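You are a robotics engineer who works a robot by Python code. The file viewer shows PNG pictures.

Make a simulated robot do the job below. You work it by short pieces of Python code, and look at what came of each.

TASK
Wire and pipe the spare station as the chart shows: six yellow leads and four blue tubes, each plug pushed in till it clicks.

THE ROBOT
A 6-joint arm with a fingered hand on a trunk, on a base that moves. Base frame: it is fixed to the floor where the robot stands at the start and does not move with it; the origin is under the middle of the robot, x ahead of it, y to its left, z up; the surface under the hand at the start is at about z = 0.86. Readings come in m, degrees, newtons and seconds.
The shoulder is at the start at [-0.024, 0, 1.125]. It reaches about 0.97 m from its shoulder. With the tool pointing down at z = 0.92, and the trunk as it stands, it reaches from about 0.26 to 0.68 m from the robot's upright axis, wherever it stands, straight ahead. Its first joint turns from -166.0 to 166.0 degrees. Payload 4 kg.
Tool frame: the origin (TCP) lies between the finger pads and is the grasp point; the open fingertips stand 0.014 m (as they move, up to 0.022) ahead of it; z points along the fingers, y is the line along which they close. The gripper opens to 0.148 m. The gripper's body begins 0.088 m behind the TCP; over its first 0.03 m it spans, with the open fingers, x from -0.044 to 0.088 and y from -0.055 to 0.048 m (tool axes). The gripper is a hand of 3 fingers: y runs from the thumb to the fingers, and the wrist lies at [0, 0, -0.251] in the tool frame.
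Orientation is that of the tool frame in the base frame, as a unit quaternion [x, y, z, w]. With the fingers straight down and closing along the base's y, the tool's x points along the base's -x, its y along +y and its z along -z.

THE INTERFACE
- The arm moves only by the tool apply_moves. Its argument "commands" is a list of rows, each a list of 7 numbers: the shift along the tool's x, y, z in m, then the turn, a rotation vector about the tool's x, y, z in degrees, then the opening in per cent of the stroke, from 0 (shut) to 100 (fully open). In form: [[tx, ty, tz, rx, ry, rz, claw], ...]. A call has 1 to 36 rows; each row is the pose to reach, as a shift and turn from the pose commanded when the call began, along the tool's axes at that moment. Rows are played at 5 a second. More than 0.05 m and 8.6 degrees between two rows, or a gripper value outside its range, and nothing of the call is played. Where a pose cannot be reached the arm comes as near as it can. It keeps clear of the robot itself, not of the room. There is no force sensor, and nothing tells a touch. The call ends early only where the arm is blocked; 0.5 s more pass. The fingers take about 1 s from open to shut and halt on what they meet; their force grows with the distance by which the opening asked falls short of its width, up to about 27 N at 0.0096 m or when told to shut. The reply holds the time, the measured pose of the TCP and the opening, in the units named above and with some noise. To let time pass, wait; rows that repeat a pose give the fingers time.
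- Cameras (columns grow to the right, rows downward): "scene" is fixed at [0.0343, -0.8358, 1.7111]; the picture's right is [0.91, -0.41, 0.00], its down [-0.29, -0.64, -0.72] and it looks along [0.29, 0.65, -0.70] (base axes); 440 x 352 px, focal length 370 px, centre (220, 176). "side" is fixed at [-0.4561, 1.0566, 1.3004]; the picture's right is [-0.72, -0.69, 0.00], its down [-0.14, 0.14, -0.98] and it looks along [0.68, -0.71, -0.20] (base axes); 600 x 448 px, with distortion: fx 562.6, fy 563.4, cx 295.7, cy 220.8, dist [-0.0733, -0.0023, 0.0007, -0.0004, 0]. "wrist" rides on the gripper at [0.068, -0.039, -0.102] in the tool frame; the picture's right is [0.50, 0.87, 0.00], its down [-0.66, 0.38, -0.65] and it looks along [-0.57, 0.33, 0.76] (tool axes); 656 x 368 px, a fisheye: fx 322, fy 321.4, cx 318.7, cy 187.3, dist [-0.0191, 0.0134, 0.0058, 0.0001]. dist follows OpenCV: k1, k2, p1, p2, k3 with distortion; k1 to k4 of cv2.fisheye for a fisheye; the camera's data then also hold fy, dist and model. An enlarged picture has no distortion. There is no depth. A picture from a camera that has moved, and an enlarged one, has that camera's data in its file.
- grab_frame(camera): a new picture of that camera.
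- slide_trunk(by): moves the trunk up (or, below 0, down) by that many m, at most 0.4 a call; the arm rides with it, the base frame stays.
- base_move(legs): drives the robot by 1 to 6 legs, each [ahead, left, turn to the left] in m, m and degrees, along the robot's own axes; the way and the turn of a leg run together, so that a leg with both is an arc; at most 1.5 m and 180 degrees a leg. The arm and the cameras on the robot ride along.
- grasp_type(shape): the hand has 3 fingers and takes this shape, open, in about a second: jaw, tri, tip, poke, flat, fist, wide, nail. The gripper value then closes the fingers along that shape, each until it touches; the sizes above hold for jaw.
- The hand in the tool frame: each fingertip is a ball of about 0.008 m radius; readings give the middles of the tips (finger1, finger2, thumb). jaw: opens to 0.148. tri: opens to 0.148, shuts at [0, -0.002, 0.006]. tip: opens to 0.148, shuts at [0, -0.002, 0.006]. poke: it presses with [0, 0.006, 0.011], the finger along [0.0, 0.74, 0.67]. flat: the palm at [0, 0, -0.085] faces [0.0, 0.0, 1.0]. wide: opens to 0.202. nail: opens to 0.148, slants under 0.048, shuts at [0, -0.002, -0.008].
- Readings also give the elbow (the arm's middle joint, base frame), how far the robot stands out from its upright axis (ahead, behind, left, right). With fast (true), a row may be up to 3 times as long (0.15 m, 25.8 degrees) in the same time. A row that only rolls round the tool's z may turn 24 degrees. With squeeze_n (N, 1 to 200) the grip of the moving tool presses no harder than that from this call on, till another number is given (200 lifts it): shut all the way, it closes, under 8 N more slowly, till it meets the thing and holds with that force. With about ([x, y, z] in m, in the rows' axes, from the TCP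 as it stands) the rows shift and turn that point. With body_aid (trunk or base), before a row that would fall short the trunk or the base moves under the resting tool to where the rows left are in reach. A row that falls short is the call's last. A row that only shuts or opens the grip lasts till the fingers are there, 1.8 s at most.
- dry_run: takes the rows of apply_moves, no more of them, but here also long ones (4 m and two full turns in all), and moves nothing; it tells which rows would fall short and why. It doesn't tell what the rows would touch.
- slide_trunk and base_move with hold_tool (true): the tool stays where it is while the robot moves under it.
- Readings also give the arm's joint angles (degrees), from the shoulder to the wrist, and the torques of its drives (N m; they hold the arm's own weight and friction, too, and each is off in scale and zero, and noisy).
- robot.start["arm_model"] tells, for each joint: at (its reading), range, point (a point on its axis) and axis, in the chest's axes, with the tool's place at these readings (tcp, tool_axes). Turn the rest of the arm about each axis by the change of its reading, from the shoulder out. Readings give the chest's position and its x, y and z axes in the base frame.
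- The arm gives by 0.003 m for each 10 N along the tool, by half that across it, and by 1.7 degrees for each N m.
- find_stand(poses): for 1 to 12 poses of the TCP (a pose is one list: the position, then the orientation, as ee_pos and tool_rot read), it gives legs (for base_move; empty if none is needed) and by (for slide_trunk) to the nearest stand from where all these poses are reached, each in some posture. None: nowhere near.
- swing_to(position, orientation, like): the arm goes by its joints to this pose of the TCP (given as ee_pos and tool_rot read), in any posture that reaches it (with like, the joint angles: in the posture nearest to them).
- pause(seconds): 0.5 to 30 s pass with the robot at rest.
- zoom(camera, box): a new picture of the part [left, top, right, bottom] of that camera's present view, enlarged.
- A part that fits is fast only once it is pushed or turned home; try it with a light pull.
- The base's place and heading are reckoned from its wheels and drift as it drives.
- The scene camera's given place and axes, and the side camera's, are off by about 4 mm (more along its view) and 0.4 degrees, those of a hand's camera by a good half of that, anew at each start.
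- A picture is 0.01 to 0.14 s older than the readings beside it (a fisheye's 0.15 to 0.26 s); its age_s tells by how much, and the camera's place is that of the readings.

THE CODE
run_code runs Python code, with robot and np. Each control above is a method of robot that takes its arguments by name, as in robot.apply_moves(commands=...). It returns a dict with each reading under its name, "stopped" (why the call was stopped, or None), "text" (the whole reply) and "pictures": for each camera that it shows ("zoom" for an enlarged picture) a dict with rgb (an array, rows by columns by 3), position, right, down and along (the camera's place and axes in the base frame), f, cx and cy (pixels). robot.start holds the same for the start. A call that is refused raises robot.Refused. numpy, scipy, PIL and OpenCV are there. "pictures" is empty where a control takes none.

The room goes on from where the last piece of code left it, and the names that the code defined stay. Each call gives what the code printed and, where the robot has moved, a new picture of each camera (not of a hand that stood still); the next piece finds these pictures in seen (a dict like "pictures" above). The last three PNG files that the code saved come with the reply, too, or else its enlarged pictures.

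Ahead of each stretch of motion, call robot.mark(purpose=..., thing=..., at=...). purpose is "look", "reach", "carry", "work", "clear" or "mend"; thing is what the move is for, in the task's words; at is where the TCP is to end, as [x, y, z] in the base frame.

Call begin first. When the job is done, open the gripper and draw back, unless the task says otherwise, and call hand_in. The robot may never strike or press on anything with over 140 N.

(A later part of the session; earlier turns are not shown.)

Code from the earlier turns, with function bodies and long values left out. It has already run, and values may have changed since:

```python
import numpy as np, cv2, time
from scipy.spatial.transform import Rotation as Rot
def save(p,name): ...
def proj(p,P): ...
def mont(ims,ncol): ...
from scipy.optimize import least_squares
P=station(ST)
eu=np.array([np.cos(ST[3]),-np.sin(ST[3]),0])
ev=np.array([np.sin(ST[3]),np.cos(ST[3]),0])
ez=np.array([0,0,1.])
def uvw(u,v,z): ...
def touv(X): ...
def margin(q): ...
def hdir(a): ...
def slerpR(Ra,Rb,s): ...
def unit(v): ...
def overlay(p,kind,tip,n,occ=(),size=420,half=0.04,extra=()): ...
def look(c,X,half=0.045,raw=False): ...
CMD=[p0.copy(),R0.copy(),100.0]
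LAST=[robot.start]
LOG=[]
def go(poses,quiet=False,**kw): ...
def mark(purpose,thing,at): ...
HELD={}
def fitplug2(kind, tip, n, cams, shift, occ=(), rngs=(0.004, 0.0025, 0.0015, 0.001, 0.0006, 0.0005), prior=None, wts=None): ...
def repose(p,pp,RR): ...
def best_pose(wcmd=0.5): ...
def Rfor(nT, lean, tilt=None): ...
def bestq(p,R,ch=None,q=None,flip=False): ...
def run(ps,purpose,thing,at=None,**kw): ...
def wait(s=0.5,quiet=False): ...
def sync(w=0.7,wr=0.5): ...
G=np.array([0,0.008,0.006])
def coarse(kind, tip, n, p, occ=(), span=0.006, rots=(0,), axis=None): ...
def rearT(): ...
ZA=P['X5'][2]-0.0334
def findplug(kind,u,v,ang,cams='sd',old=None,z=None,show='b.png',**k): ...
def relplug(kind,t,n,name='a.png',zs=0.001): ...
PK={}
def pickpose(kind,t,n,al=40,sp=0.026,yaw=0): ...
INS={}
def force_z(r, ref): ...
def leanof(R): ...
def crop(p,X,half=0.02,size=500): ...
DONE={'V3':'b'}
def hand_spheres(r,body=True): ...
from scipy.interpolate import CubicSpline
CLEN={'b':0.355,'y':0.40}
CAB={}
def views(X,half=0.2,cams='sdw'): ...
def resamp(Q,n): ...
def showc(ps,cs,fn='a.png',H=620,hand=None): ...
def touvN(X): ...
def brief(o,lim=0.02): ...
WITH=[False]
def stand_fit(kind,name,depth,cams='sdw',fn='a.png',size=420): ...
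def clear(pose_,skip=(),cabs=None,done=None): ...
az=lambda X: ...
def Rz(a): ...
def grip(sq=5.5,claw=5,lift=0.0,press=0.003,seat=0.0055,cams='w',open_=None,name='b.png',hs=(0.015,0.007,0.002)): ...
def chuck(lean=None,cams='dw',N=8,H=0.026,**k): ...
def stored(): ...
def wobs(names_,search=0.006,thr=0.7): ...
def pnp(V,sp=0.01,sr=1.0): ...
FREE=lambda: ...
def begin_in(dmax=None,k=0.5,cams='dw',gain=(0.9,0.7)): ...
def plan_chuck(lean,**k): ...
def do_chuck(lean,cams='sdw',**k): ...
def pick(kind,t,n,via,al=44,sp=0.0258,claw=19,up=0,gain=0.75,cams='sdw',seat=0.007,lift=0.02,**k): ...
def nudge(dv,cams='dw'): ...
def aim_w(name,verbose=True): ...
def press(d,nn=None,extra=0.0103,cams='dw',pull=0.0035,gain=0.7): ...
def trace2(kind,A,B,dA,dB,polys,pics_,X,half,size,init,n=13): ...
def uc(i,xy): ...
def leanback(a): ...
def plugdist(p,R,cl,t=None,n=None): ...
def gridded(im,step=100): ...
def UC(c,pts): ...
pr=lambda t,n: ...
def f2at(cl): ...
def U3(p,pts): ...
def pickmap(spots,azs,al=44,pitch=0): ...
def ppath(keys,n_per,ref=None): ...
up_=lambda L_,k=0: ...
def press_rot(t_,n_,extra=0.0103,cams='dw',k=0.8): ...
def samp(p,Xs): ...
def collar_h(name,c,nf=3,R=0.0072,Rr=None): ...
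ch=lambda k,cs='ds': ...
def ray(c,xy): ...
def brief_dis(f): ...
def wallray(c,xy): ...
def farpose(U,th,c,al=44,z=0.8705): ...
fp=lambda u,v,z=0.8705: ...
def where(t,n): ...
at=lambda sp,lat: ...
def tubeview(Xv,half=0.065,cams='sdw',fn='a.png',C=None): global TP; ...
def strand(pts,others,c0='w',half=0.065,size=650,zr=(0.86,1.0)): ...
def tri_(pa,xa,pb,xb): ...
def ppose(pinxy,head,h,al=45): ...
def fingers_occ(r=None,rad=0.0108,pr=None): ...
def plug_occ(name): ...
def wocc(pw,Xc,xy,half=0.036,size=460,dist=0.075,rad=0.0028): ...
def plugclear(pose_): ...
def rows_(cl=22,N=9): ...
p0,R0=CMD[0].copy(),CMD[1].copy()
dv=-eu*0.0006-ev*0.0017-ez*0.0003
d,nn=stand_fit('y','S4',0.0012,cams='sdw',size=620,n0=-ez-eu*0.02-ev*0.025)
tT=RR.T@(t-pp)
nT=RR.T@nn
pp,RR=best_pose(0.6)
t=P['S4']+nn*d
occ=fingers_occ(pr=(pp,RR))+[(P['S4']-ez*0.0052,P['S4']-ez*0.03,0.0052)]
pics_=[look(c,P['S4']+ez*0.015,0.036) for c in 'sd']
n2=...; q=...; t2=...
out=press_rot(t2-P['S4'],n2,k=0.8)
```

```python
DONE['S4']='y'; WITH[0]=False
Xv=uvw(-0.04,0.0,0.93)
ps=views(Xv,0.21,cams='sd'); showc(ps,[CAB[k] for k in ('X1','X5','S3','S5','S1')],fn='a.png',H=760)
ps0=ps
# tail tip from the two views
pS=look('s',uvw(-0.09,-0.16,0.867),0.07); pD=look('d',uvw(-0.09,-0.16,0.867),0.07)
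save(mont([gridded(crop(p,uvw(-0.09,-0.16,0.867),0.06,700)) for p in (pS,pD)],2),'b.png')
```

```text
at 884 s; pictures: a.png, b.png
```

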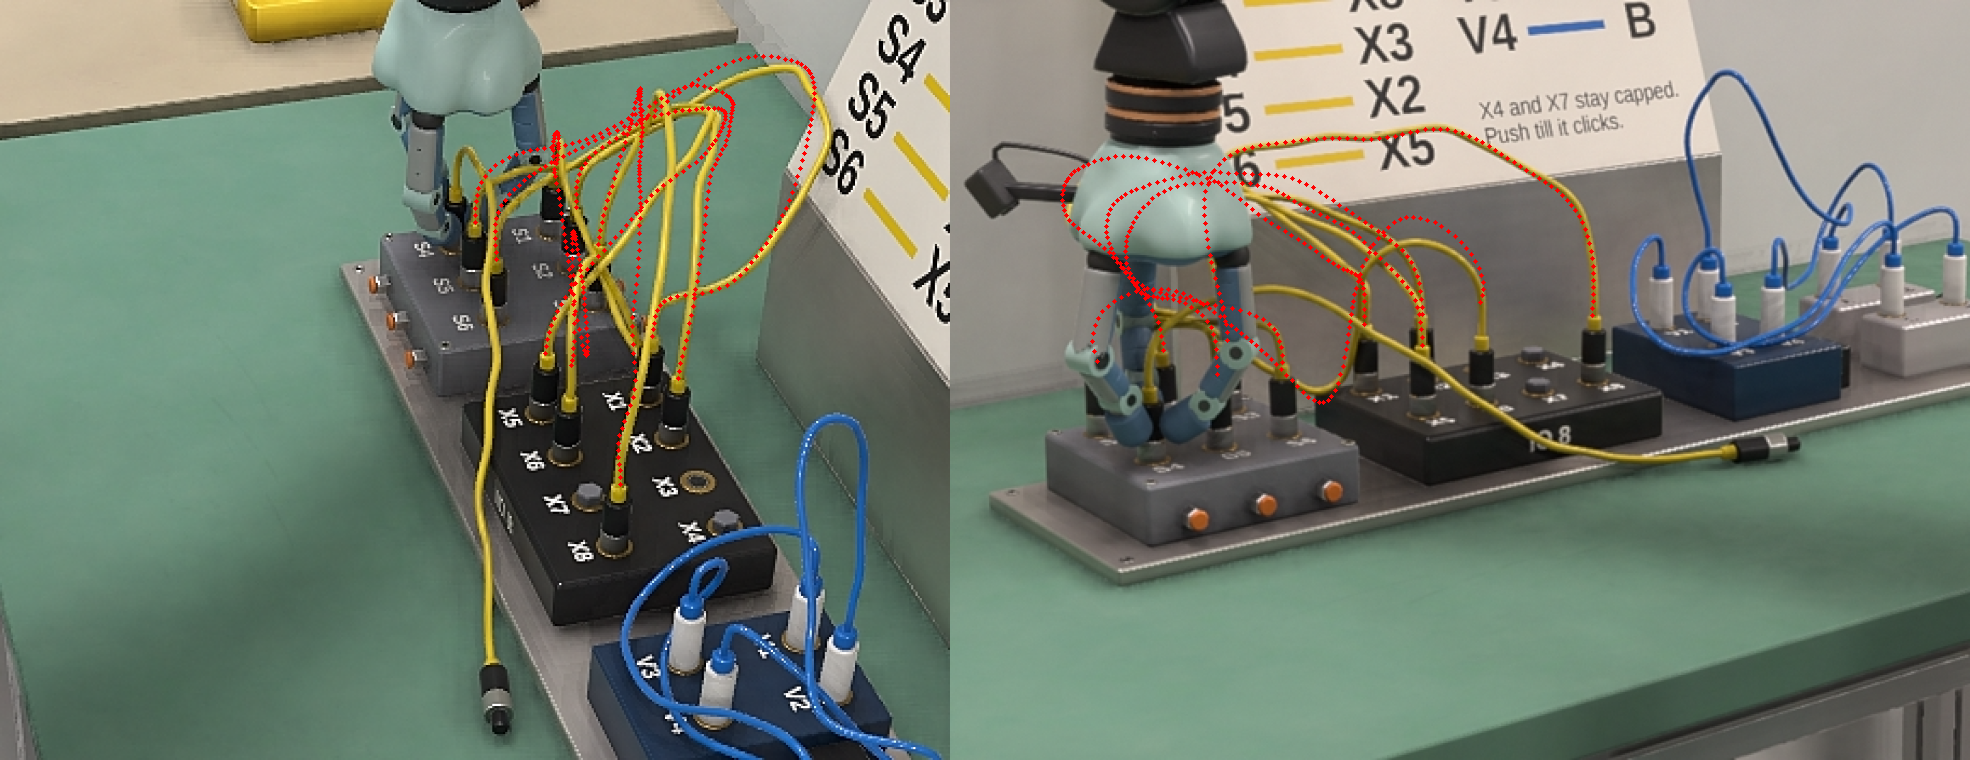

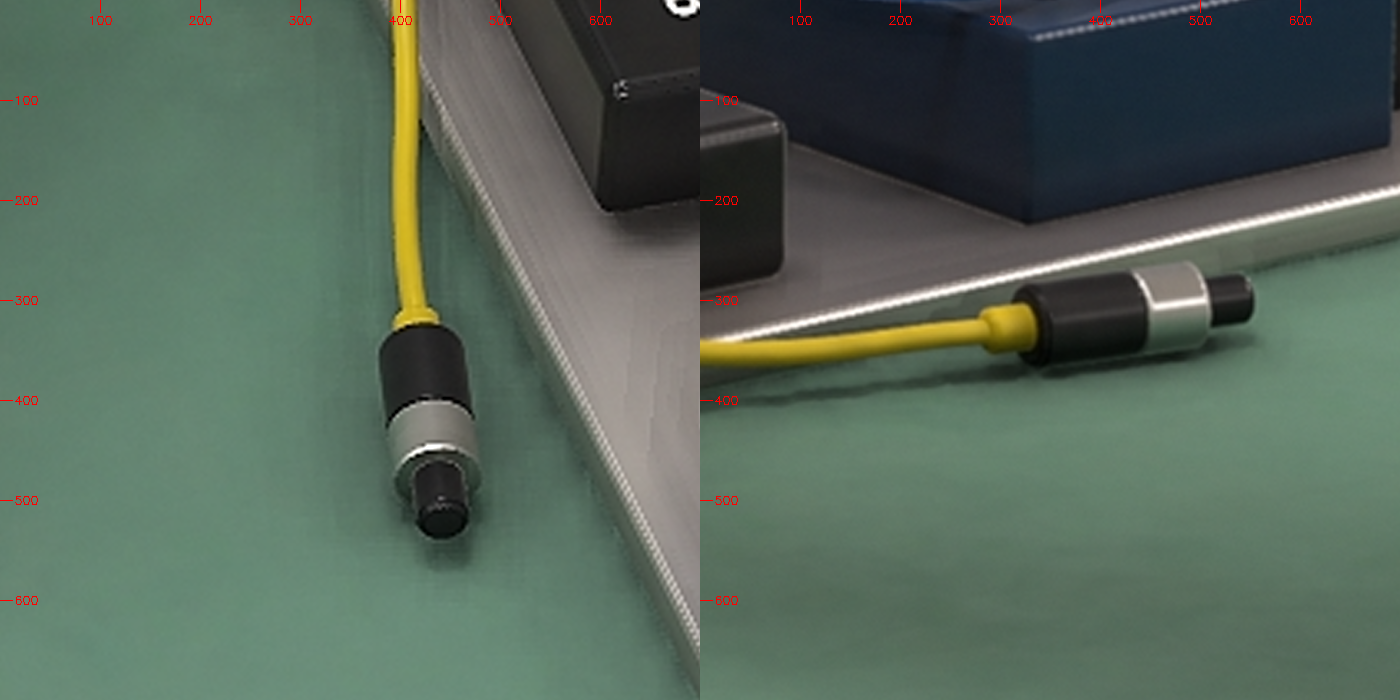

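```python
tT_,nT_,ims=fromcrop('y',pS,uvw(-0.09,-0.16,0.867),0.06,700,(442,518),(415,320))
print('pinch',touv(tT_-nT_*0.036).round(4))
for al in (44,47):
  for yaw in (0,6,12,20):
    pg,R,pin,nh=pickpose('y',tT_,nT_,al,0.0262,yaw); q=bestq(pg,R)
    print(al,yaw,None if q is None else (q.round(0).tolist(),round(margin(q))),'c19',brief(clear((pg,R,19)),0.014),'| c8',brief(clear((pg-ez*0.003,R,8)),0.012))
```

```text
tip uv [-0.0877 -0.2052  0.8675] ang -102.5 pitch 0.2 [(185, 187, 0.13), (190, 194, 0.11)] score 4.9
pinch [-0.0798 -0.17    0.8674]
44 0 ([-6.0, 39.0, 108.0, -48.0, 61.0, -25.0], 39) c19 X -18 plate -8 table -1 cS1 4 pX8 11 | c8 X -17 plate -8 table -2 cS1 2
44 6 ([-7.0, 38.0, 112.0, -53.0, 58.0, -24.0], 35) c19 X -16 plate -8 table -1 | c8 X -13 plate -8 table -2
44 12 ([-7.0, 37.0, 115.0, -58.0, 55.0, -23.0], 32) c19 X -11 plate -8 table -1 | c8 X -9 plate -7 table -2
44 20 ([-8.0, 35.0, 120.0, -66.0, 52.0, -21.0], 27) c19 plate -8 X -4 table -1 | c8 plate -7 X -2 table -2
47 0 ([-5.0, 38.0, 110.0, -47.0, 58.0, -26.0], 37) c19 X -15 plate -8 table -1 cS1 11 pX8 12 cS3 13 | c8 X -16 plate -7 table -2 cS1 9
47 6 ([-5.0, 37.0, 113.0, -52.0, 55.0, -26.0], 34) c19 X -15 plate -8 table -1 | c8 X -13 plate -7 table -2
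47 12 ([-6.0, 35.0, 116.0, -57.0, 52.0, -25.0], 31) c19 X -11 plate -8 table -1 | c8 X -9 plate -7 table -2
47 20 ([-7.0, 34.0, 121.0, -65.0, 49.0, -23.0], 26) c19 plate -8 X -5 table -1 | c8 plate -6 X -2 table -2
at 884 s; pictures: b.png
```

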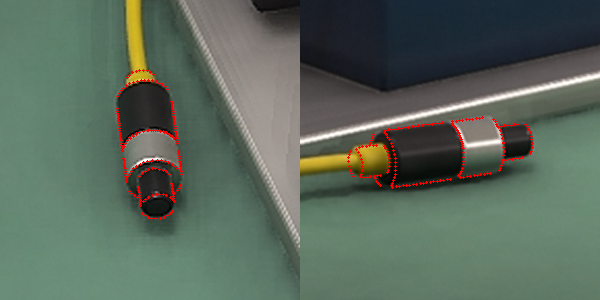

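```python
def plug_spheres(t,n): return np.array([np.r_[t-n*s,r_] for s,r_ in [(0.003,0.0045),(0.007,0.0045)]+[(s,0.0076) for s in np.arange(0.014,0.0221,0.002)]+[(s,0.0072) for s in np.arange(0.024,0.0401,0.002)]+[(0.044,0.0045),(0.048,0.0045)]])
PS=plug_spheres(tT_,nT_); pinc=tT_-nT_*0.0362
def thumbclear(pose_):
    p,R,c=pose_; Sx=hand_spheres(0.008+0.074*c/100); m=Sx[:,1]<-0.005; X=p+Sx[m,:3]@R.T; return (np.linalg.norm(X[:,None]-PS[None,:,:3],axis=2)-Sx[m,3][:,None]-PS[None,:,3]).min()
for head in (258,268,278):
  for al in (58,64,70):
    for sp in (0.026,0.018):
        p_,R_=ppose(tT_-nT_*(0.01+sp),head,0.004,al); q=bestq(p_,R_)
        print(head,al,sp,round(margin(q)),brief(clear((p_,R_,16)),0.012),'thumb %.1f'%(thumbclear((p_,R_,16))*1000))
for du in (0.02,0.025,0.03,0.035):
  for head in (252,258,264):
    p_,R_=ppose(pinc-eu*du+ev*0.004,head,0.0,44); q=bestq(p_,R_); print(du,head,round(margin(q)),brief(clear((p_,R_,18)),0.015))
```

```text
258 58 0.026 33 X -7 plate -4 table 4 thumb 6.3
258 58 0.018 33 plate -2 X -1 table 4 thumb 8.8
258 64 0.026 31 plate -3 X -2 table 4 thumb 3.9
258 64 0.018 31 plate -2 X 4 table 4 thumb 6.5
258 70 0.026 30 plate -3 X 3 table 4 thumb 1.5
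258 70 0.018 29 plate -2 table 4 X 9 thumb 3.8
268 58 0.026 29 X -8 plate -4 table 4 thumb 6.7
268 58 0.018 28 X -7 plate -2 table 4 thumb 9.0
268 64 0.026 28 X -6 plate -3 table 4 thumb 4.4
268 64 0.018 27 plate -2 X -2 table 4 thumb 7.0
268 70 0.026 27 X -3 plate -3 table 4 thumb 2.1
268 70 0.018 27 plate -2 X 3 table 4 thumb 4.5
278 58 0.026 24 X -3 plate -3 table 4 thumb 7.8
278 58 0.018 24 plate -2 X -2 table 4 thumb 9.6
278 64 0.026 24 plate -3 X -1 table 4 thumb 5.7
278 64 0.018 24 plate -2 X 0 table 4 thumb 8.1
278 70 0.026 24 plate -3 X -1 table 4 thumb 3.5
278 70 0.018 24 plate -1 X 2 table 4 thumb 6.2
0.02 252 38 X -2 plate -2 table -1 cS1 6
0.02 258 35 table -1 plate -1 X 1
0.02 264 31 table -1 plate 0 X 5
0.025 252 37 table -1 plate 2 X 3 cS1 10
0.025 258 34 table -1 plate 3 X 6
0.025 264 30 table -1 plate 4 X 10
0.03 252 36 table -1 plate 5 X 8 cS1 14
0.03 258 33 table -1 plate 6 X 11
0.03 264 29 table -1 plate 8
0.035 252 35 table -1 plate 8 X 13
0.035 258 32 table -1 plate 10
0.035 264 28 table -1 plate 12
at 884 s; pictures: none, as the robot has not moved
```

```python
TP={'s':ps0[0],'d':ps0[1]}
def fromshow(p,xy,H=760,x0=0): 
    k=H/p['rgb'].shape[0]; return (np.array(xy,float)-[x0,0])/k
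def trace_px(kind,A,B,dA,dB,PLpx,pics_,init,n=15):
    L=CLEN[kind]; Q0=resamp(np.array([A]+list(init)+[B]),n); tt=np.linspace(0,1,n); ts=np.linspace(0,1,90); X=(A+B)/2
    def curve(x):
        Q=np.r_[Q0[:1],x.reshape(-1,3),Q0[-1:]]; return CubicSpline(tt,Q,bc_type=((1,dA*L),(1,-dB*L)))(ts)
    def f(x):
        C=curve(x); r=[]
        for c in PLpx:
            p=pics_[c]; uv=proj(p,C); k=np.linalg.norm(X-p['position'])/p['f']; a,b=uv[:-1],uv[1:]; ab=b-a; pl_=PLpx[c]
            s=np.clip(((pl_[:,None]-a)*ab).sum(-1)/((ab*ab).sum(-1)+1e-9),0,1); r.append(np.linalg.norm(pl_[:,None]-a-s[...,None]*ab,axis=2).min(1)*k/0.001)
        seg=np.linalg.norm(np.diff(C,axis=0),axis=1); r.append((seg/(L/89)-1)*2); r.append((np.diff(C,2,axis=0)/(L/89)).ravel()*2)
        return np.concatenate(r)
    o=least_squares(f,Q0[1:-1].ravel(),x_scale=0.005,max_nfev=60); return curve(o.x)
PLpx={'s':np.array([fromshow(TP['s'],x) for x in [(457,180),(460,155),(468,147),(482,165),(490,210),(487,280),(494,360),(488,450),(480,510),(488,590),(490,650)]]),
      'd':np.array([fromshow(TP['d'],x,x0=950) for x in [(1151,360),(1165,328),(1200,302),(1270,288),(1330,305),(1400,352),(1470,405),(1550,445),(1630,460),(1715,453)]])}
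C=trace_px('y',P['S4']+ez*0.04,tT_-nT_*0.05,ez,-nT_,PLpx,TP,[uvw(-0.005,0.15,0.98),uvw(-0.02,0.09,0.985),uvw(-0.04,0.02,0.94),uvw(-0.06,-0.05,0.89),uvw(-0.07,-0.11,0.868)])
print(np.linalg.norm(np.diff(C,axis=0),axis=1).sum(),touvN(C[::8]).round(3)); CAB['Y4']=C
showc([TP['s'],TP['d']],[C],'a.png',H=600)
p0,Rv0=CMD[0].copy(),CMD[1].copy(); a=hdir(135)
st=[(p0-ez*0.002,Rv0,17),(p0-ez*0.001,Rv0,17),(p0+ez*0.013+a*0.001,Rv0,17),(p0+ez*0.04+a*0.007,Rv0,17),(p0+ez*0.066+a*0.022,Rv0,17)]
via=[uvw(-0.07,0.175,1.03),uvw(-0.115,0.05,1.04),uvw(-0.105,-0.13,1.0)]
ps=leave_reach(st,'y',tT_,nT_,via,al=68,sp=0.020,yaw=0,claw=17,pre=ez*0.045,h=0.022,s0=0.05,dry=True)
for p_,R_,c_ in ps[::3]: 
    zz=-R_[:,2]; print(touv(p_+R_@G).round(3),'thumb %.0f'%leanof(R_),'lean %.0f/%.0f'%(np.degrees(np.arctan2(zz@ev,zz@eu))%360,np.degrees(np.arccos(zz[2]))),brief(clear((p_,R_,c_)),0.015))
```

```text
0.4064202194720728 [[ 0.     0.17   0.945]
 [-0.002  0.159  0.977]
 [-0.008  0.131  0.995]
 [-0.005  0.098  0.988]
 [-0.013  0.065  0.975]
 [-0.022  0.037  0.953]
 [-0.026  0.01   0.928]
 [-0.036 -0.018  0.906]
 [-0.049 -0.047  0.887]
 [-0.058 -0.081  0.874]
 [-0.066 -0.116  0.87 ]
 [-0.076 -0.152  0.867]]
rows 29 margin 27 maxstep 9 err 0.0000 q end [  5.  26. 117. -32.  41. -47.] min|q6| 41
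clear mm(row): cS1 -2(2) cS5 2(0) pS4 4(2) cY4 4(3) S 8(0) pS5 10(0) pS1 12(0) cX5 12(2) X 13(28) plate 14(28) cX1 16(0) cV1 17(28)
forearm mm(row):  | last elbow [-0.264 -0.097  1.415] wrist [-0.061 -0.085  1.134]
[0.001 0.161 0.922] thumb 108 lean 236/4 cS1 -1 cS5 2 pS4 5 S 8 pS5 10 pS1 12 cY4 12 cX5 13
[-0.004  0.166  0.964] thumb 108 lean 236/4 cY4 4 cS5 13 cS1 14
[-0.057  0.177  1.024] thumb 114 lean 219/3 
[-0.097  0.14   1.036] thumb 135 lean 127/4 
[-0.113  0.072  1.04 ] thumb 157 lean 103/7 
[-0.115  0.016  1.038] thumb 179 lean 94/11 
[-0.113 -0.044  1.029] thumb -160 lean 88/15 
[-0.109 -0.102  1.012] thumb -139 lean 84/18 
[-0.097 -0.15   0.984] thumb -117 lean 80/20 
[-0.08  -0.172  0.904] thumb -103 lean 77/22
at 884 s; pictures: a.png
```

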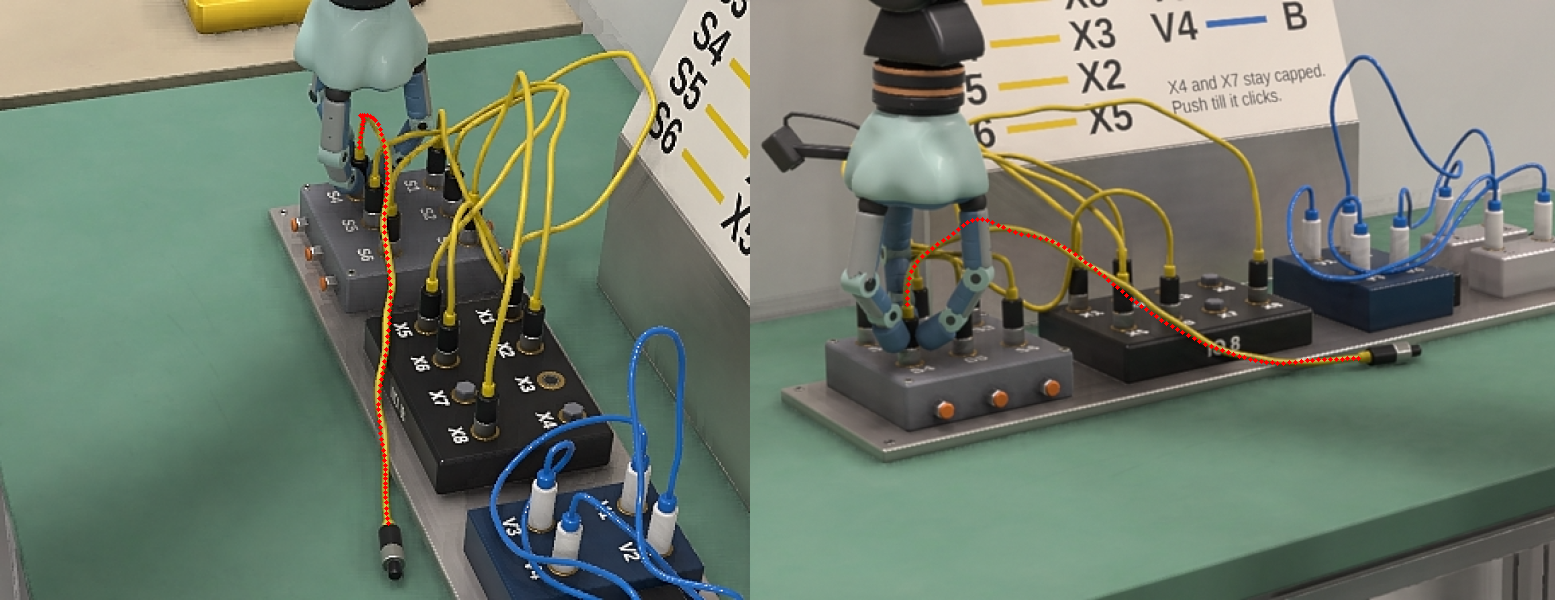

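```python
a=hdir(120)
st=[(p0-ez*0.002,Rv0,17),(p0-ez*0.001,Rv0,17),(p0+ez*0.013+a*0.001,Rv0,17),(p0+ez*0.04+a*0.008,Rv0,17),(p0+ez*0.066+a*0.024,Rv0,17)]
via=[uvw(-0.07,0.188,1.028),uvw(-0.115,0.05,1.04),uvw(-0.105,-0.13,1.0)]
ps=leave_reach(st,'y',tT_,nT_,via,al=68,sp=0.020,yaw=0,claw=17,pre=ez*0.045,h=0.022,s0=0.05,dry=True)
r=leave_reach(st,'y',tT_,nT_,via,al=68,sp=0.020,yaw=0,claw=17,pre=ez*0.045,h=0.022,s0=0.05,dry=False)
ps=views(tT_-nT_*0.04+ez*0.02,0.08,cams='sdw'); showc(ps,[],fn='b.png')
```

```text
rows 29 margin 27 maxstep 9 err 0.0000 q end [  5.  26. 117. -32.  41. -47.] min|q6| 41
clear mm(row): cS1 -2(2) cS5 2(0) pS4 4(2) cY4 5(3) S 8(0) pS5 10(0) pS1 12(0) cX5 12(2) X 13(28) plate 14(28) cX1 16(0) cV1 17(28)
forearm mm(row):  | last elbow [-0.264 -0.097  1.415] wrist [-0.061 -0.085  1.134]
rows 29 margin 27 maxstep 9 err 0.0000 q end [  5.  26. 117. -32.  41. -47.] min|q6| 41
clear mm(row): cS1 -2(2) cS5 2(0) pS4 4(2) cY4 5(3) S 8(0) pS5 10(0) pS1 12(0) cX5 12(2) X 13(28) plate 14(28) cX1 16(0) cV1 17(28)
forearm mm(row):  | last elbow [-0.264 -0.097  1.415] wrist [-0.061 -0.085  1.134]
rows 5 margin 58 maxstep 3 err 0.0000 q end [-23.  29.  87.  -2.  53. 105.] min|q6| 45
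rows 24 margin 27 maxstep 9 err 0.0000 q end [  5.  26. 117. -32.  41. -47.] min|q6| 41
t 891.5 stop None uvz [-0.0813 -0.1756  0.9029] err(world mm) [0.4 1.4 1.9] rot [-0.08 -0.07  0.15] gap 0.0253
  tips [[18.3, 10.0, 6.7], [-17.7, 10.7, 6.1], [0.3, -21.0, 6.5]] q [4.7, 26.2, 0.0, 116.5, -32.2, 41.0, -46.4] tq [-0.16, -17.04, -0.26, -4.36, -0.2, 0.25, 0.08]
hand camera: shift uvz [-1.4 -0.5 -0. ] ang -101.3 [(124, 124, 0.05)] score 4.9
at 892 s; pictures: scene, wrist, side, a.png, b.png
```

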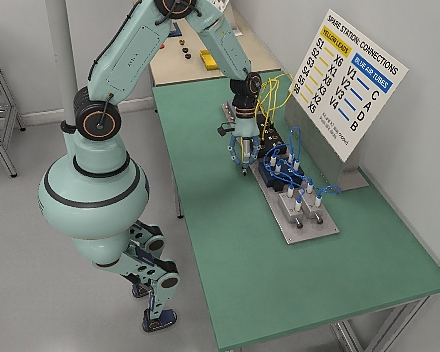

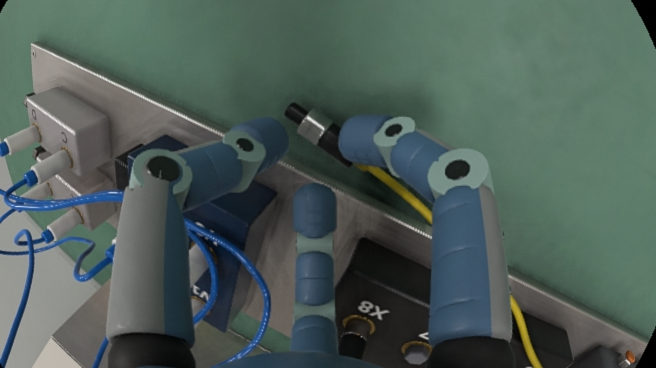

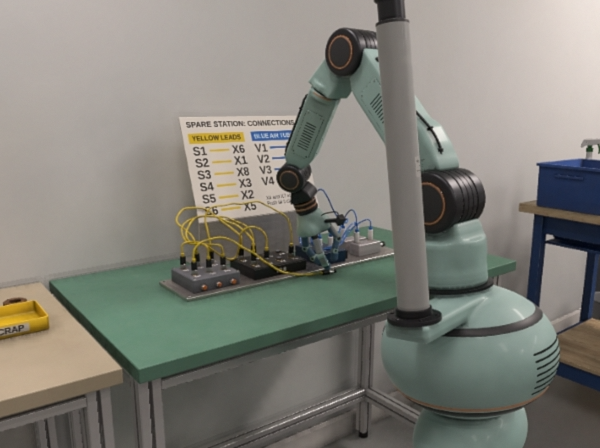

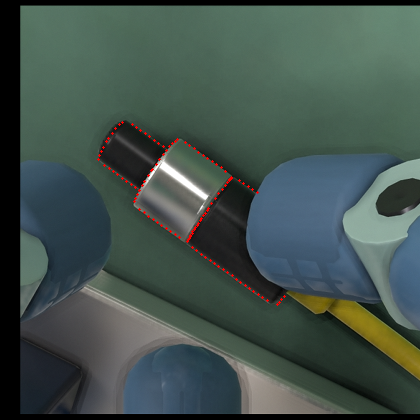

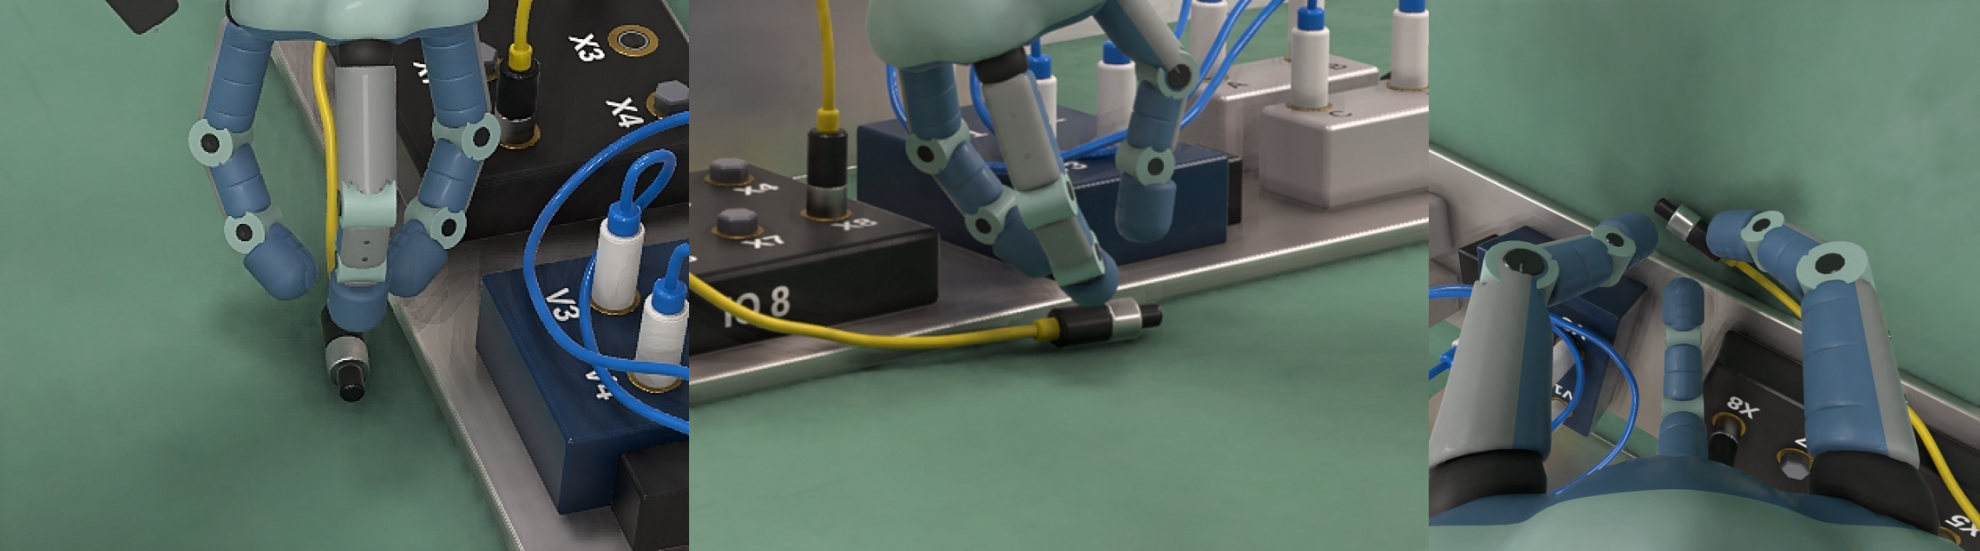

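```python
tm=tT_+(PK['t2']-tT_)*0.75; tm[2]=ZA; hd=258.2; nm=hdir(hd); lat=hdir(hd-90)
rows=[]
for du,h,al,sp in ((0.001,0.012,68,20),(0.0025,0.0055,68,20),(0.005,0.0033,68,20.5),(0.010,0.001,66,22),(0.017,0.0,61,24),(0.024,0.0,54,26),(0.030,0.0,48,27),(0.034,0.001,44,27),(0.0335,0.001,44,27)):
    p_,R_=ppose(tm-nm*(0.01+sp/1000)+lat*du,hd,h,al); rows.append((p_,R_,17)); print(du,brief(clear(rows[-1],skip=('cY4',)),0.008))
ref=LOG[-1]
r=run(rows,'reach','yellow lead plug'); print(force_z(r,ref)); wait(0.5,True); sync(0.25,0.25)
pp,RR=best_pose(0.6); occ=fingers_occ(pr=(pp,RR)); tg=tm+lat*0.031
pw=repose(look('w',tg-nm*0.025,0.036),pp,RR)
b=coarse('y',tg,nm,pw,occ,span=0.006,rots=np.arange(-18,19,3),axis=ez); print(b[0],touv(b[1]),np.degrees(np.arctan2(b[2]@ev,b[2]@eu)))
t2,n2=relplug('y',b[1]*[1,1,0]+ez*ZA,b[2])
print(touv(t2).round(4),'pinch in hand',((t2-n2*0.0362-CMD[0])@CMD[1]*1000).round(1))
ps=views(tg-nm*0.04+ez*0.015,0.07,cams='sdw'); showc(ps,[],fn='b.png')
```

```text
0.001 plate 5
0.0025 plate 0 table 6 X 6
0.005 plate -0 table 3 X 4
0.01 plate 0 X 1 table 1
0.017 table -0 X 1 plate 2
0.024 table -1 plate 5 X 7
0.03 table -1 plate 8
0.034 table -0
0.0335 table -0
rows 9 margin 29 maxstep 7 err 0.0000 q end [ -8.  37. 115. -49.  59. -20.] min|q6| 38
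t 894.0 stop None uvz [-0.114  -0.1647  0.8799] err(world mm) [-0.6 -0.8 -1.1] rot [0.04 0.11 0.04] gap 0.026
  tips [[18.3, 10.0, 6.7], [-17.7, 10.7, 6.1], [0.3, -21.0, 6.5]] q [-7.8, 37.1, 0.0, 114.9, -48.9, 58.7, -20.7] tq [-0.83, -17.66, -0.18, -2.82, -0.14, 0.94, 0.03]
[ 2.2  0.3 -1.9]
3.743074594456688 [-0.11332807 -0.20116125  0.86863479] -92.80000000000004
hand camera: shift uvz [ 1.1 -1.   0.1] ang -92.8 [(161, 167, 0.06)] score 4.2
[-0.1123 -0.2022  0.8673] pinch in hand [-3.5  8.9 10.3]
at 895 s; pictures: scene, wrist, side, a.png, b.png
```

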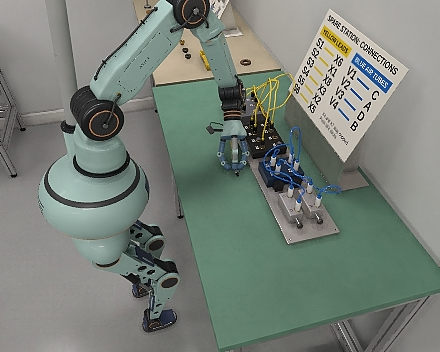

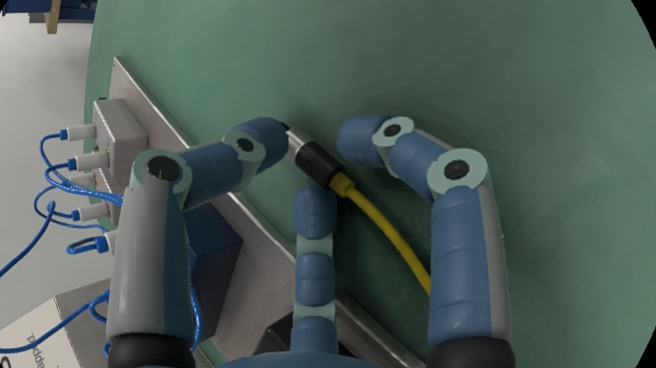

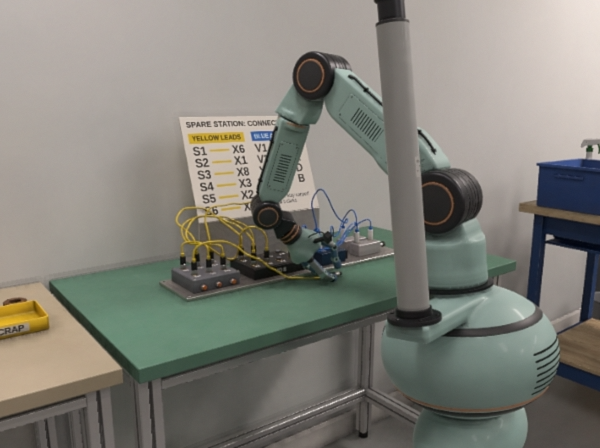

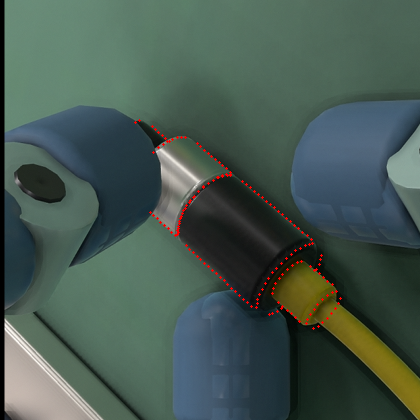

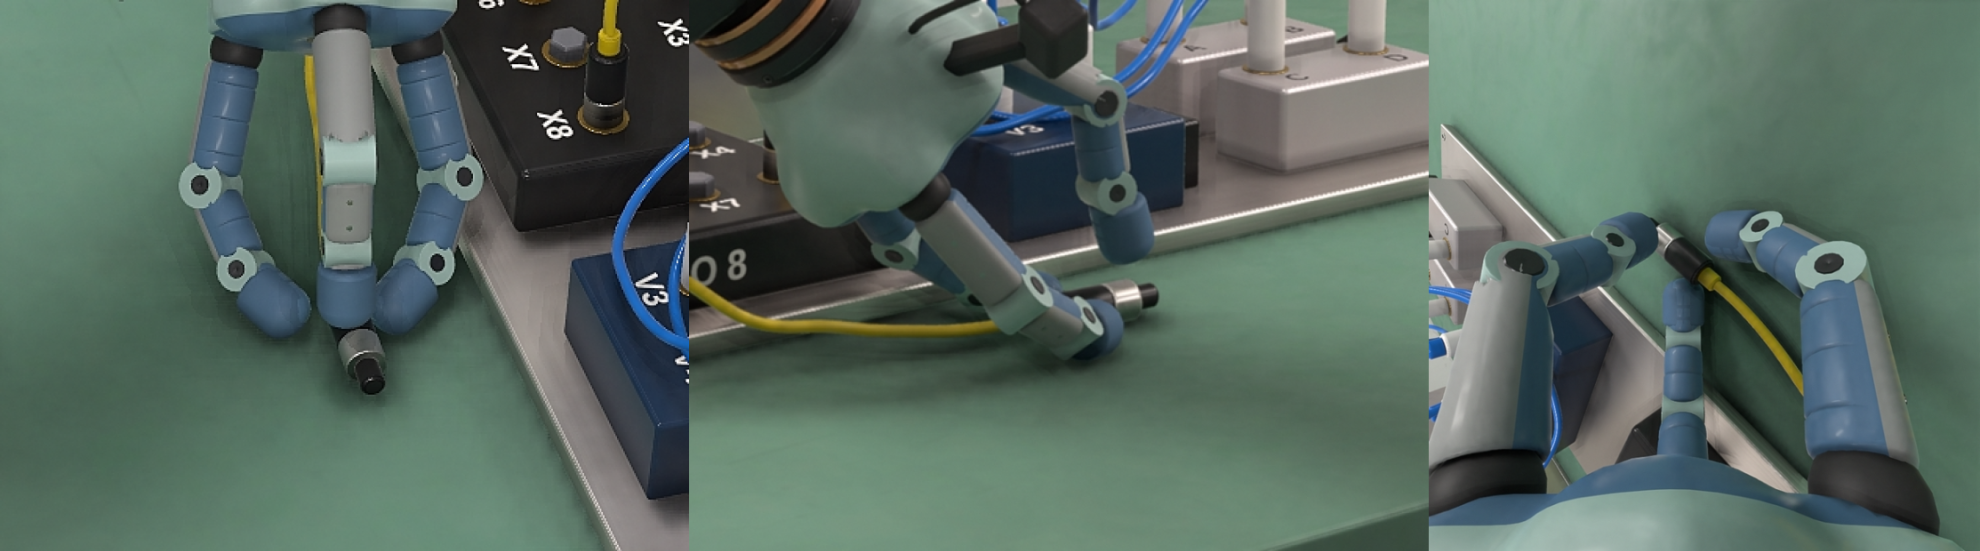

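```python
t1,n1,ims=findplug('y',touv(t2)[0],touv(t2)[1],267.2,cams='sd',occ=fingers_occ(pr=best_pose(0.6)),show=None)
tm=t2*0.7+t1*0.3; tm[2]=ZA; nm=unit((n2*0.6+n1*0.4)*[1,1,0]); print(touv(tm).round(4))
PK.update(kind='y',t=tm,n=nm,t2=tm,n2=nm,al=43,sp=0.0265,yaw=-1.5,thing='yellow lead plug',purpose='reach')
pg,R_,_,_=pickpose('y',tm,nm,43,0.0265,-1.5); print(brief(clear((pg,R_,17),skip=('cY4',))),np.degrees(Rot.from_matrix(R_@CMD[1].T).magnitude()))
r=run([((CMD[0]+pg+ez*0.0015)/2,slerpR(CMD[1],R_,0.5),17)],'reach','yellow lead plug',pg)
out=grip(lift=0.02,cams='sdw',seat=0.0075,hs=(0.0015,)); WITH[0]=True
```

```text
tip uv [-0.1119 -0.2028  0.8675] ang -92.7 pitch 0.7 [(148, 151, 0.02), (85, 85, 0.1)] score 3.8
[-0.1122 -0.2024  0.8671]
table -1 plate 9 X 17 7.563030773340615
rows 1 margin 30 maxstep 4 err 0.0000 q end [ -8.  37. 117. -52.  58. -20.] min|q6| 58
t 895.1 stop None uvz [-0.1116 -0.1651  0.881 ] err(world mm) [ 0.5  0.4 -0.1] rot [ 0.05  0.28 -0.19] gap 0.026
  tips [[18.3, 10.0, 6.7], [-17.7, 10.7, 6.1], [0.3, -21.0, 6.5]] q [-8.3, 36.8, 0.0, 116.2, -51.8, 57.9, -20.5] tq [-1.13, -18.62, 0.25, -3.13, -0.07, 0.79, 0.06]
rows 5 margin 29 maxstep 4 err 0.0000 q end [ -9.  38. 118. -56.  56. -18.] min|q6| 56
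t 896.7 stop None uvz [-0.1112 -0.1656  0.8749] err(world mm) [-0.5  1.4  2.3] rot [ 0.07 -0.41 -0.14] gap 0.0171
  tips [[13.0, 3.7, 4.5], [-13.6, 4.1, 3.9], [0.5, -14.0, 5.0]] q [-9.1, 37.3, 0.0, 118.2, -56.3, 56.1, -18.2] tq [-1.01, -14.77, 0.01, -1.83, 0.45, -0.54, -0.01]
table force [1.1 0.9 9.2]
t 898.1 stop None uvz [-0.1116 -0.1667  0.8989] err(world mm) [-1.   0.4 -1.2] rot [ 0.09 -0.26 -0.08] gap 0.0151
  tips [[13.0, 5.3, 4.6], [-13.9, 5.7, 5.4], [-0.2, -10.2, 4.2]] q [-9.0, 33.6, 0.0, 119.0, -54.7, 57.6, -21.1] tq [-0.56, -17.63, 0.4, -3.54, -0.23, 0.94, 0.08]
tip [  0.2 -16.4  35.9] alpha 37.1 side 0.6 tilt 84.0 sp 28.6 off [-0.2 -1.1 -0.8] [(141, 147, 0.13), (62, 65, 0.1), (106, 123, 0.06)] score [3.2, 4.1, 3.6] shifts [[0.9, 0.1, -0.1], [0.5, 0.4, 0.4], [0.0, -0.0, 0.0]]
at 898 s; pictures: scene, wrist, side, b.png
```

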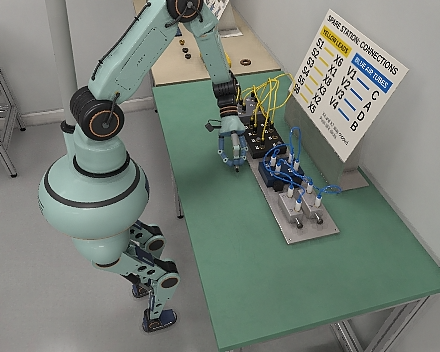

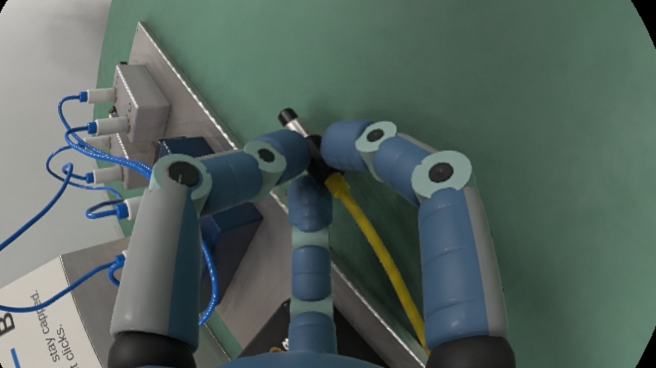

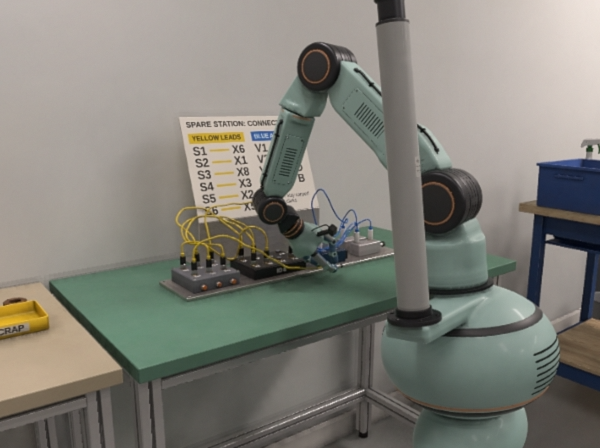

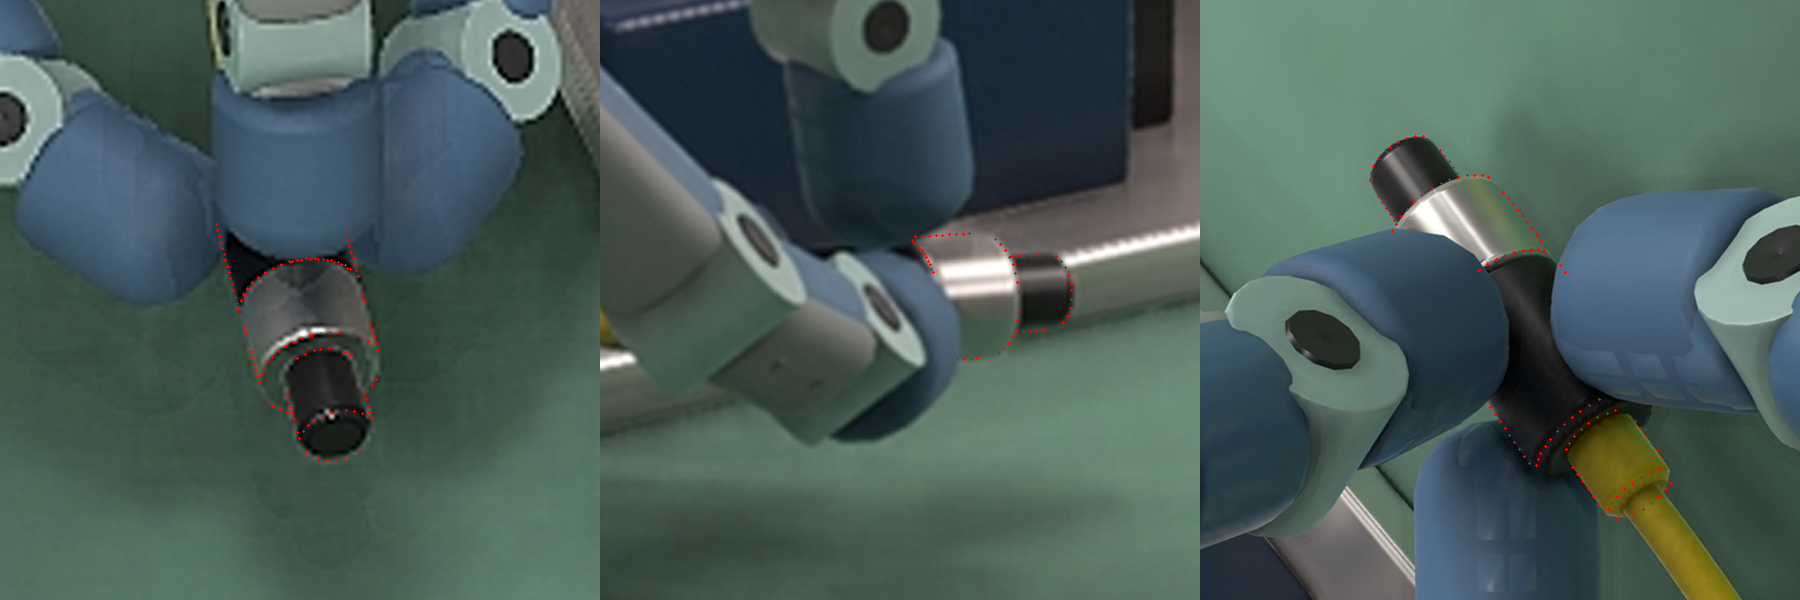

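```python
Xv=uvw(0.04,-0.27,0.96); TP={c:look(c,Xv,0.15) for c in 'sd'}
save(mont([gridded(crop(TP[c],Xv,0.13,950)) for c in 'sd'],2),'a.png')
```

```text
at 898 s; pictures: a.png
```

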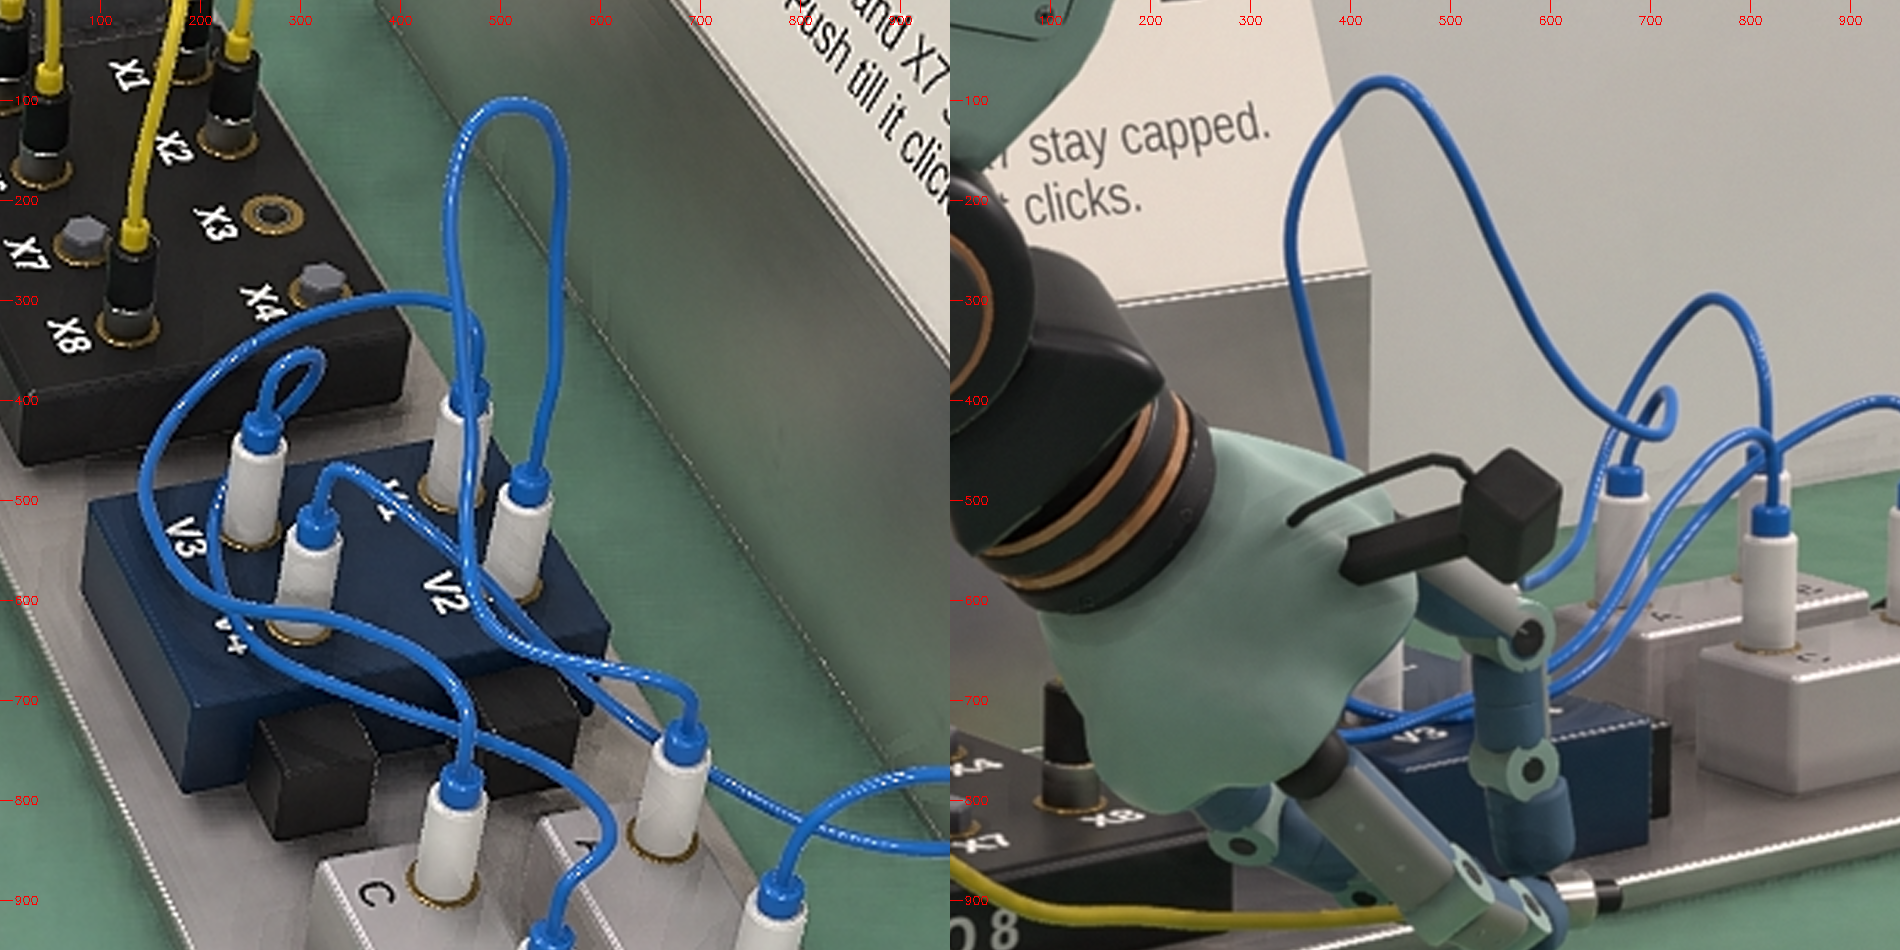

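```python
pl={'s':[[(537,460),(552,380),(560,280),(561,180),(548,120),(515,102),(475,120),(455,175),(450,240),(465,370),(468,520),(475,600),(510,643),(580,663),(660,677),(690,705)]],
    'd':[[(390,455),(365,360),(342,260),(352,180),(390,112),(432,80),(480,120),(530,220),(580,320),(640,400),(700,436),(722,412),(712,392),(685,420),(677,460)]]}
init=[uvw(0.066,-0.255,0.99),uvw(0.065,-0.255,1.03),uvw(0.055,-0.27,1.055),uvw(0.04,-0.29,1.02),uvw(0.03,-0.32,0.97),uvw(0.035,-0.345,0.96),uvw(0.055,-0.365,0.965)]
C=trace2('b',P['V2']+ez*0.037,P['A']+ez*0.037,ez,ez,pl,TP,Xv,0.13,950,init,n=15); CAB['V2']=C; print(np.linalg.norm(np.diff(C,axis=0),axis=1).sum(),touvN(C[::8]).round(3).tolist())
showc([TP['s'],TP['d']],[C,CAB['V1'],CAB['V3']],'a.png',H=600)
Y4c=CAB.pop('Y4')
leans('X3',[255,262,270,278,285],[260,270,280])
Rf=Rfor(HELD['n'],270); R0=CMD[1].copy(); print(touv(CMD[0]+CMD[1]@rearT()).round(3))
keys=[(uvw(-0.112,-0.14,0.965),slerpR(R0,Rf,0.22)),(uvw(-0.095,-0.11,1.05),slerpR(R0,Rf,0.6)),(uvw(-0.04,-0.092,1.098),slerpR(R0,Rf,0.92)),(uvw(0.03,-0.092,1.092),Rf),(uvw(0.062,-0.088,1.04),Rf)]
ps=carryk('X3',270,keys,h=0.008,above=0.025,back=0.003,dry=True)
```

```text
0.38982298828850065 [[0.062, -0.26, 0.944], [0.066, -0.256, 0.979], [0.067, -0.245, 1.015], [0.06, -0.247, 1.05], [0.034, -0.255, 1.072], [0.022, -0.269, 1.063], [0.028, -0.264, 1.047], [0.021, -0.282, 1.018], [0.02, -0.303, 0.987], [0.017, -0.333, 0.967], [0.041, -0.359, 0.971], [0.062, -0.362, 0.948]]
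lean 255 ([22.0, 35.0, 97.0, 54.0, 52.0, -126.0], 46) cS3 -1 cV1 8 cV2 8 X 13 pX2 21
lean 262 ([22.0, 38.0, 93.0, 50.0, 57.0, -128.0], 44) cS3 3 cV2 5 cV1 10 X 13
lean 270 ([22.0, 40.0, 87.0, 45.0, 63.0, -130.0], 42) cS3 7 cV2 7 X 13 cV1 15
lean 278 ([21.0, 43.0, 81.0, 41.0, 69.0, -132.0], 40) cS3 10 X 13 cV3 13 cV2 16
lean 285 ([20.0, 46.0, 76.0, 38.0, 74.0, -134.0], 38) cV3 12 X 13 cS3 13 pX2 21
chuck 260 cS3 -6 cS1 12 pX2 14 X 15 pX6 19 cS5 21 | high cS3 -7
chuck 270 cS3 -6 cS1 10 X 15 pX2 18 pX6 18 | high cS3 -7
chuck 280 cS3 -5 cS1 13 pX2 14 X 15 pX6 20 cS5 21 | high cS3 -8
[-0.109 -0.155  0.893]
rows 18 margin 24 maxstep 12 err 0.0000 q end [  22.   39.   87.   45.   64. -129.] min|q6| 47
clear mm(row): cS3 0(16) X 7(17) cV2 16(17) cV1 19(17)
forearm mm(row): V2 28(17) | last elbow [-0.211 -0.171  1.356] wrist [ 0.058 -0.24   1.147]
0 tip [-0.114 -0.201  0.9  ] nose az -95 pitch -10 hand lean 86/43 low 0.897 cam [-0.181 -0.115  1.024]
3 tip [-0.114 -0.175  0.962] nose az -94 pitch -32 hand lean 86/21 low 0.973 cam [-0.185 -0.143  1.108]
6 tip [-0.099 -0.141  1.005] nose az -93 pitch -54 hand lean 284/1 low 1.026 cam [-0.171 -0.167  1.151]
9 tip [-0.062 -0.108  1.043] nose az -93 pitch -77 hand lean 269/24 low 1.062 cam [-0.137 -0.189  1.166]
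12 tip [ 0.033 -0.092  1.041] nose az 87 pitch -90 hand lean 269/37 low 1.057 cam [-0.042 -0.2    1.141]
15 tip [ 0.062 -0.084  0.945] nose az -93 pitch -90 hand lean 269/37 low 0.961 cam [-0.013 -0.192  1.045]
17 tip [ 0.062 -0.08   0.909] nose az 84 pitch nan hand lean 269/37 low 0.925 cam [-0.013 -0.188  1.009]
at 898 s; pictures: a.png
```

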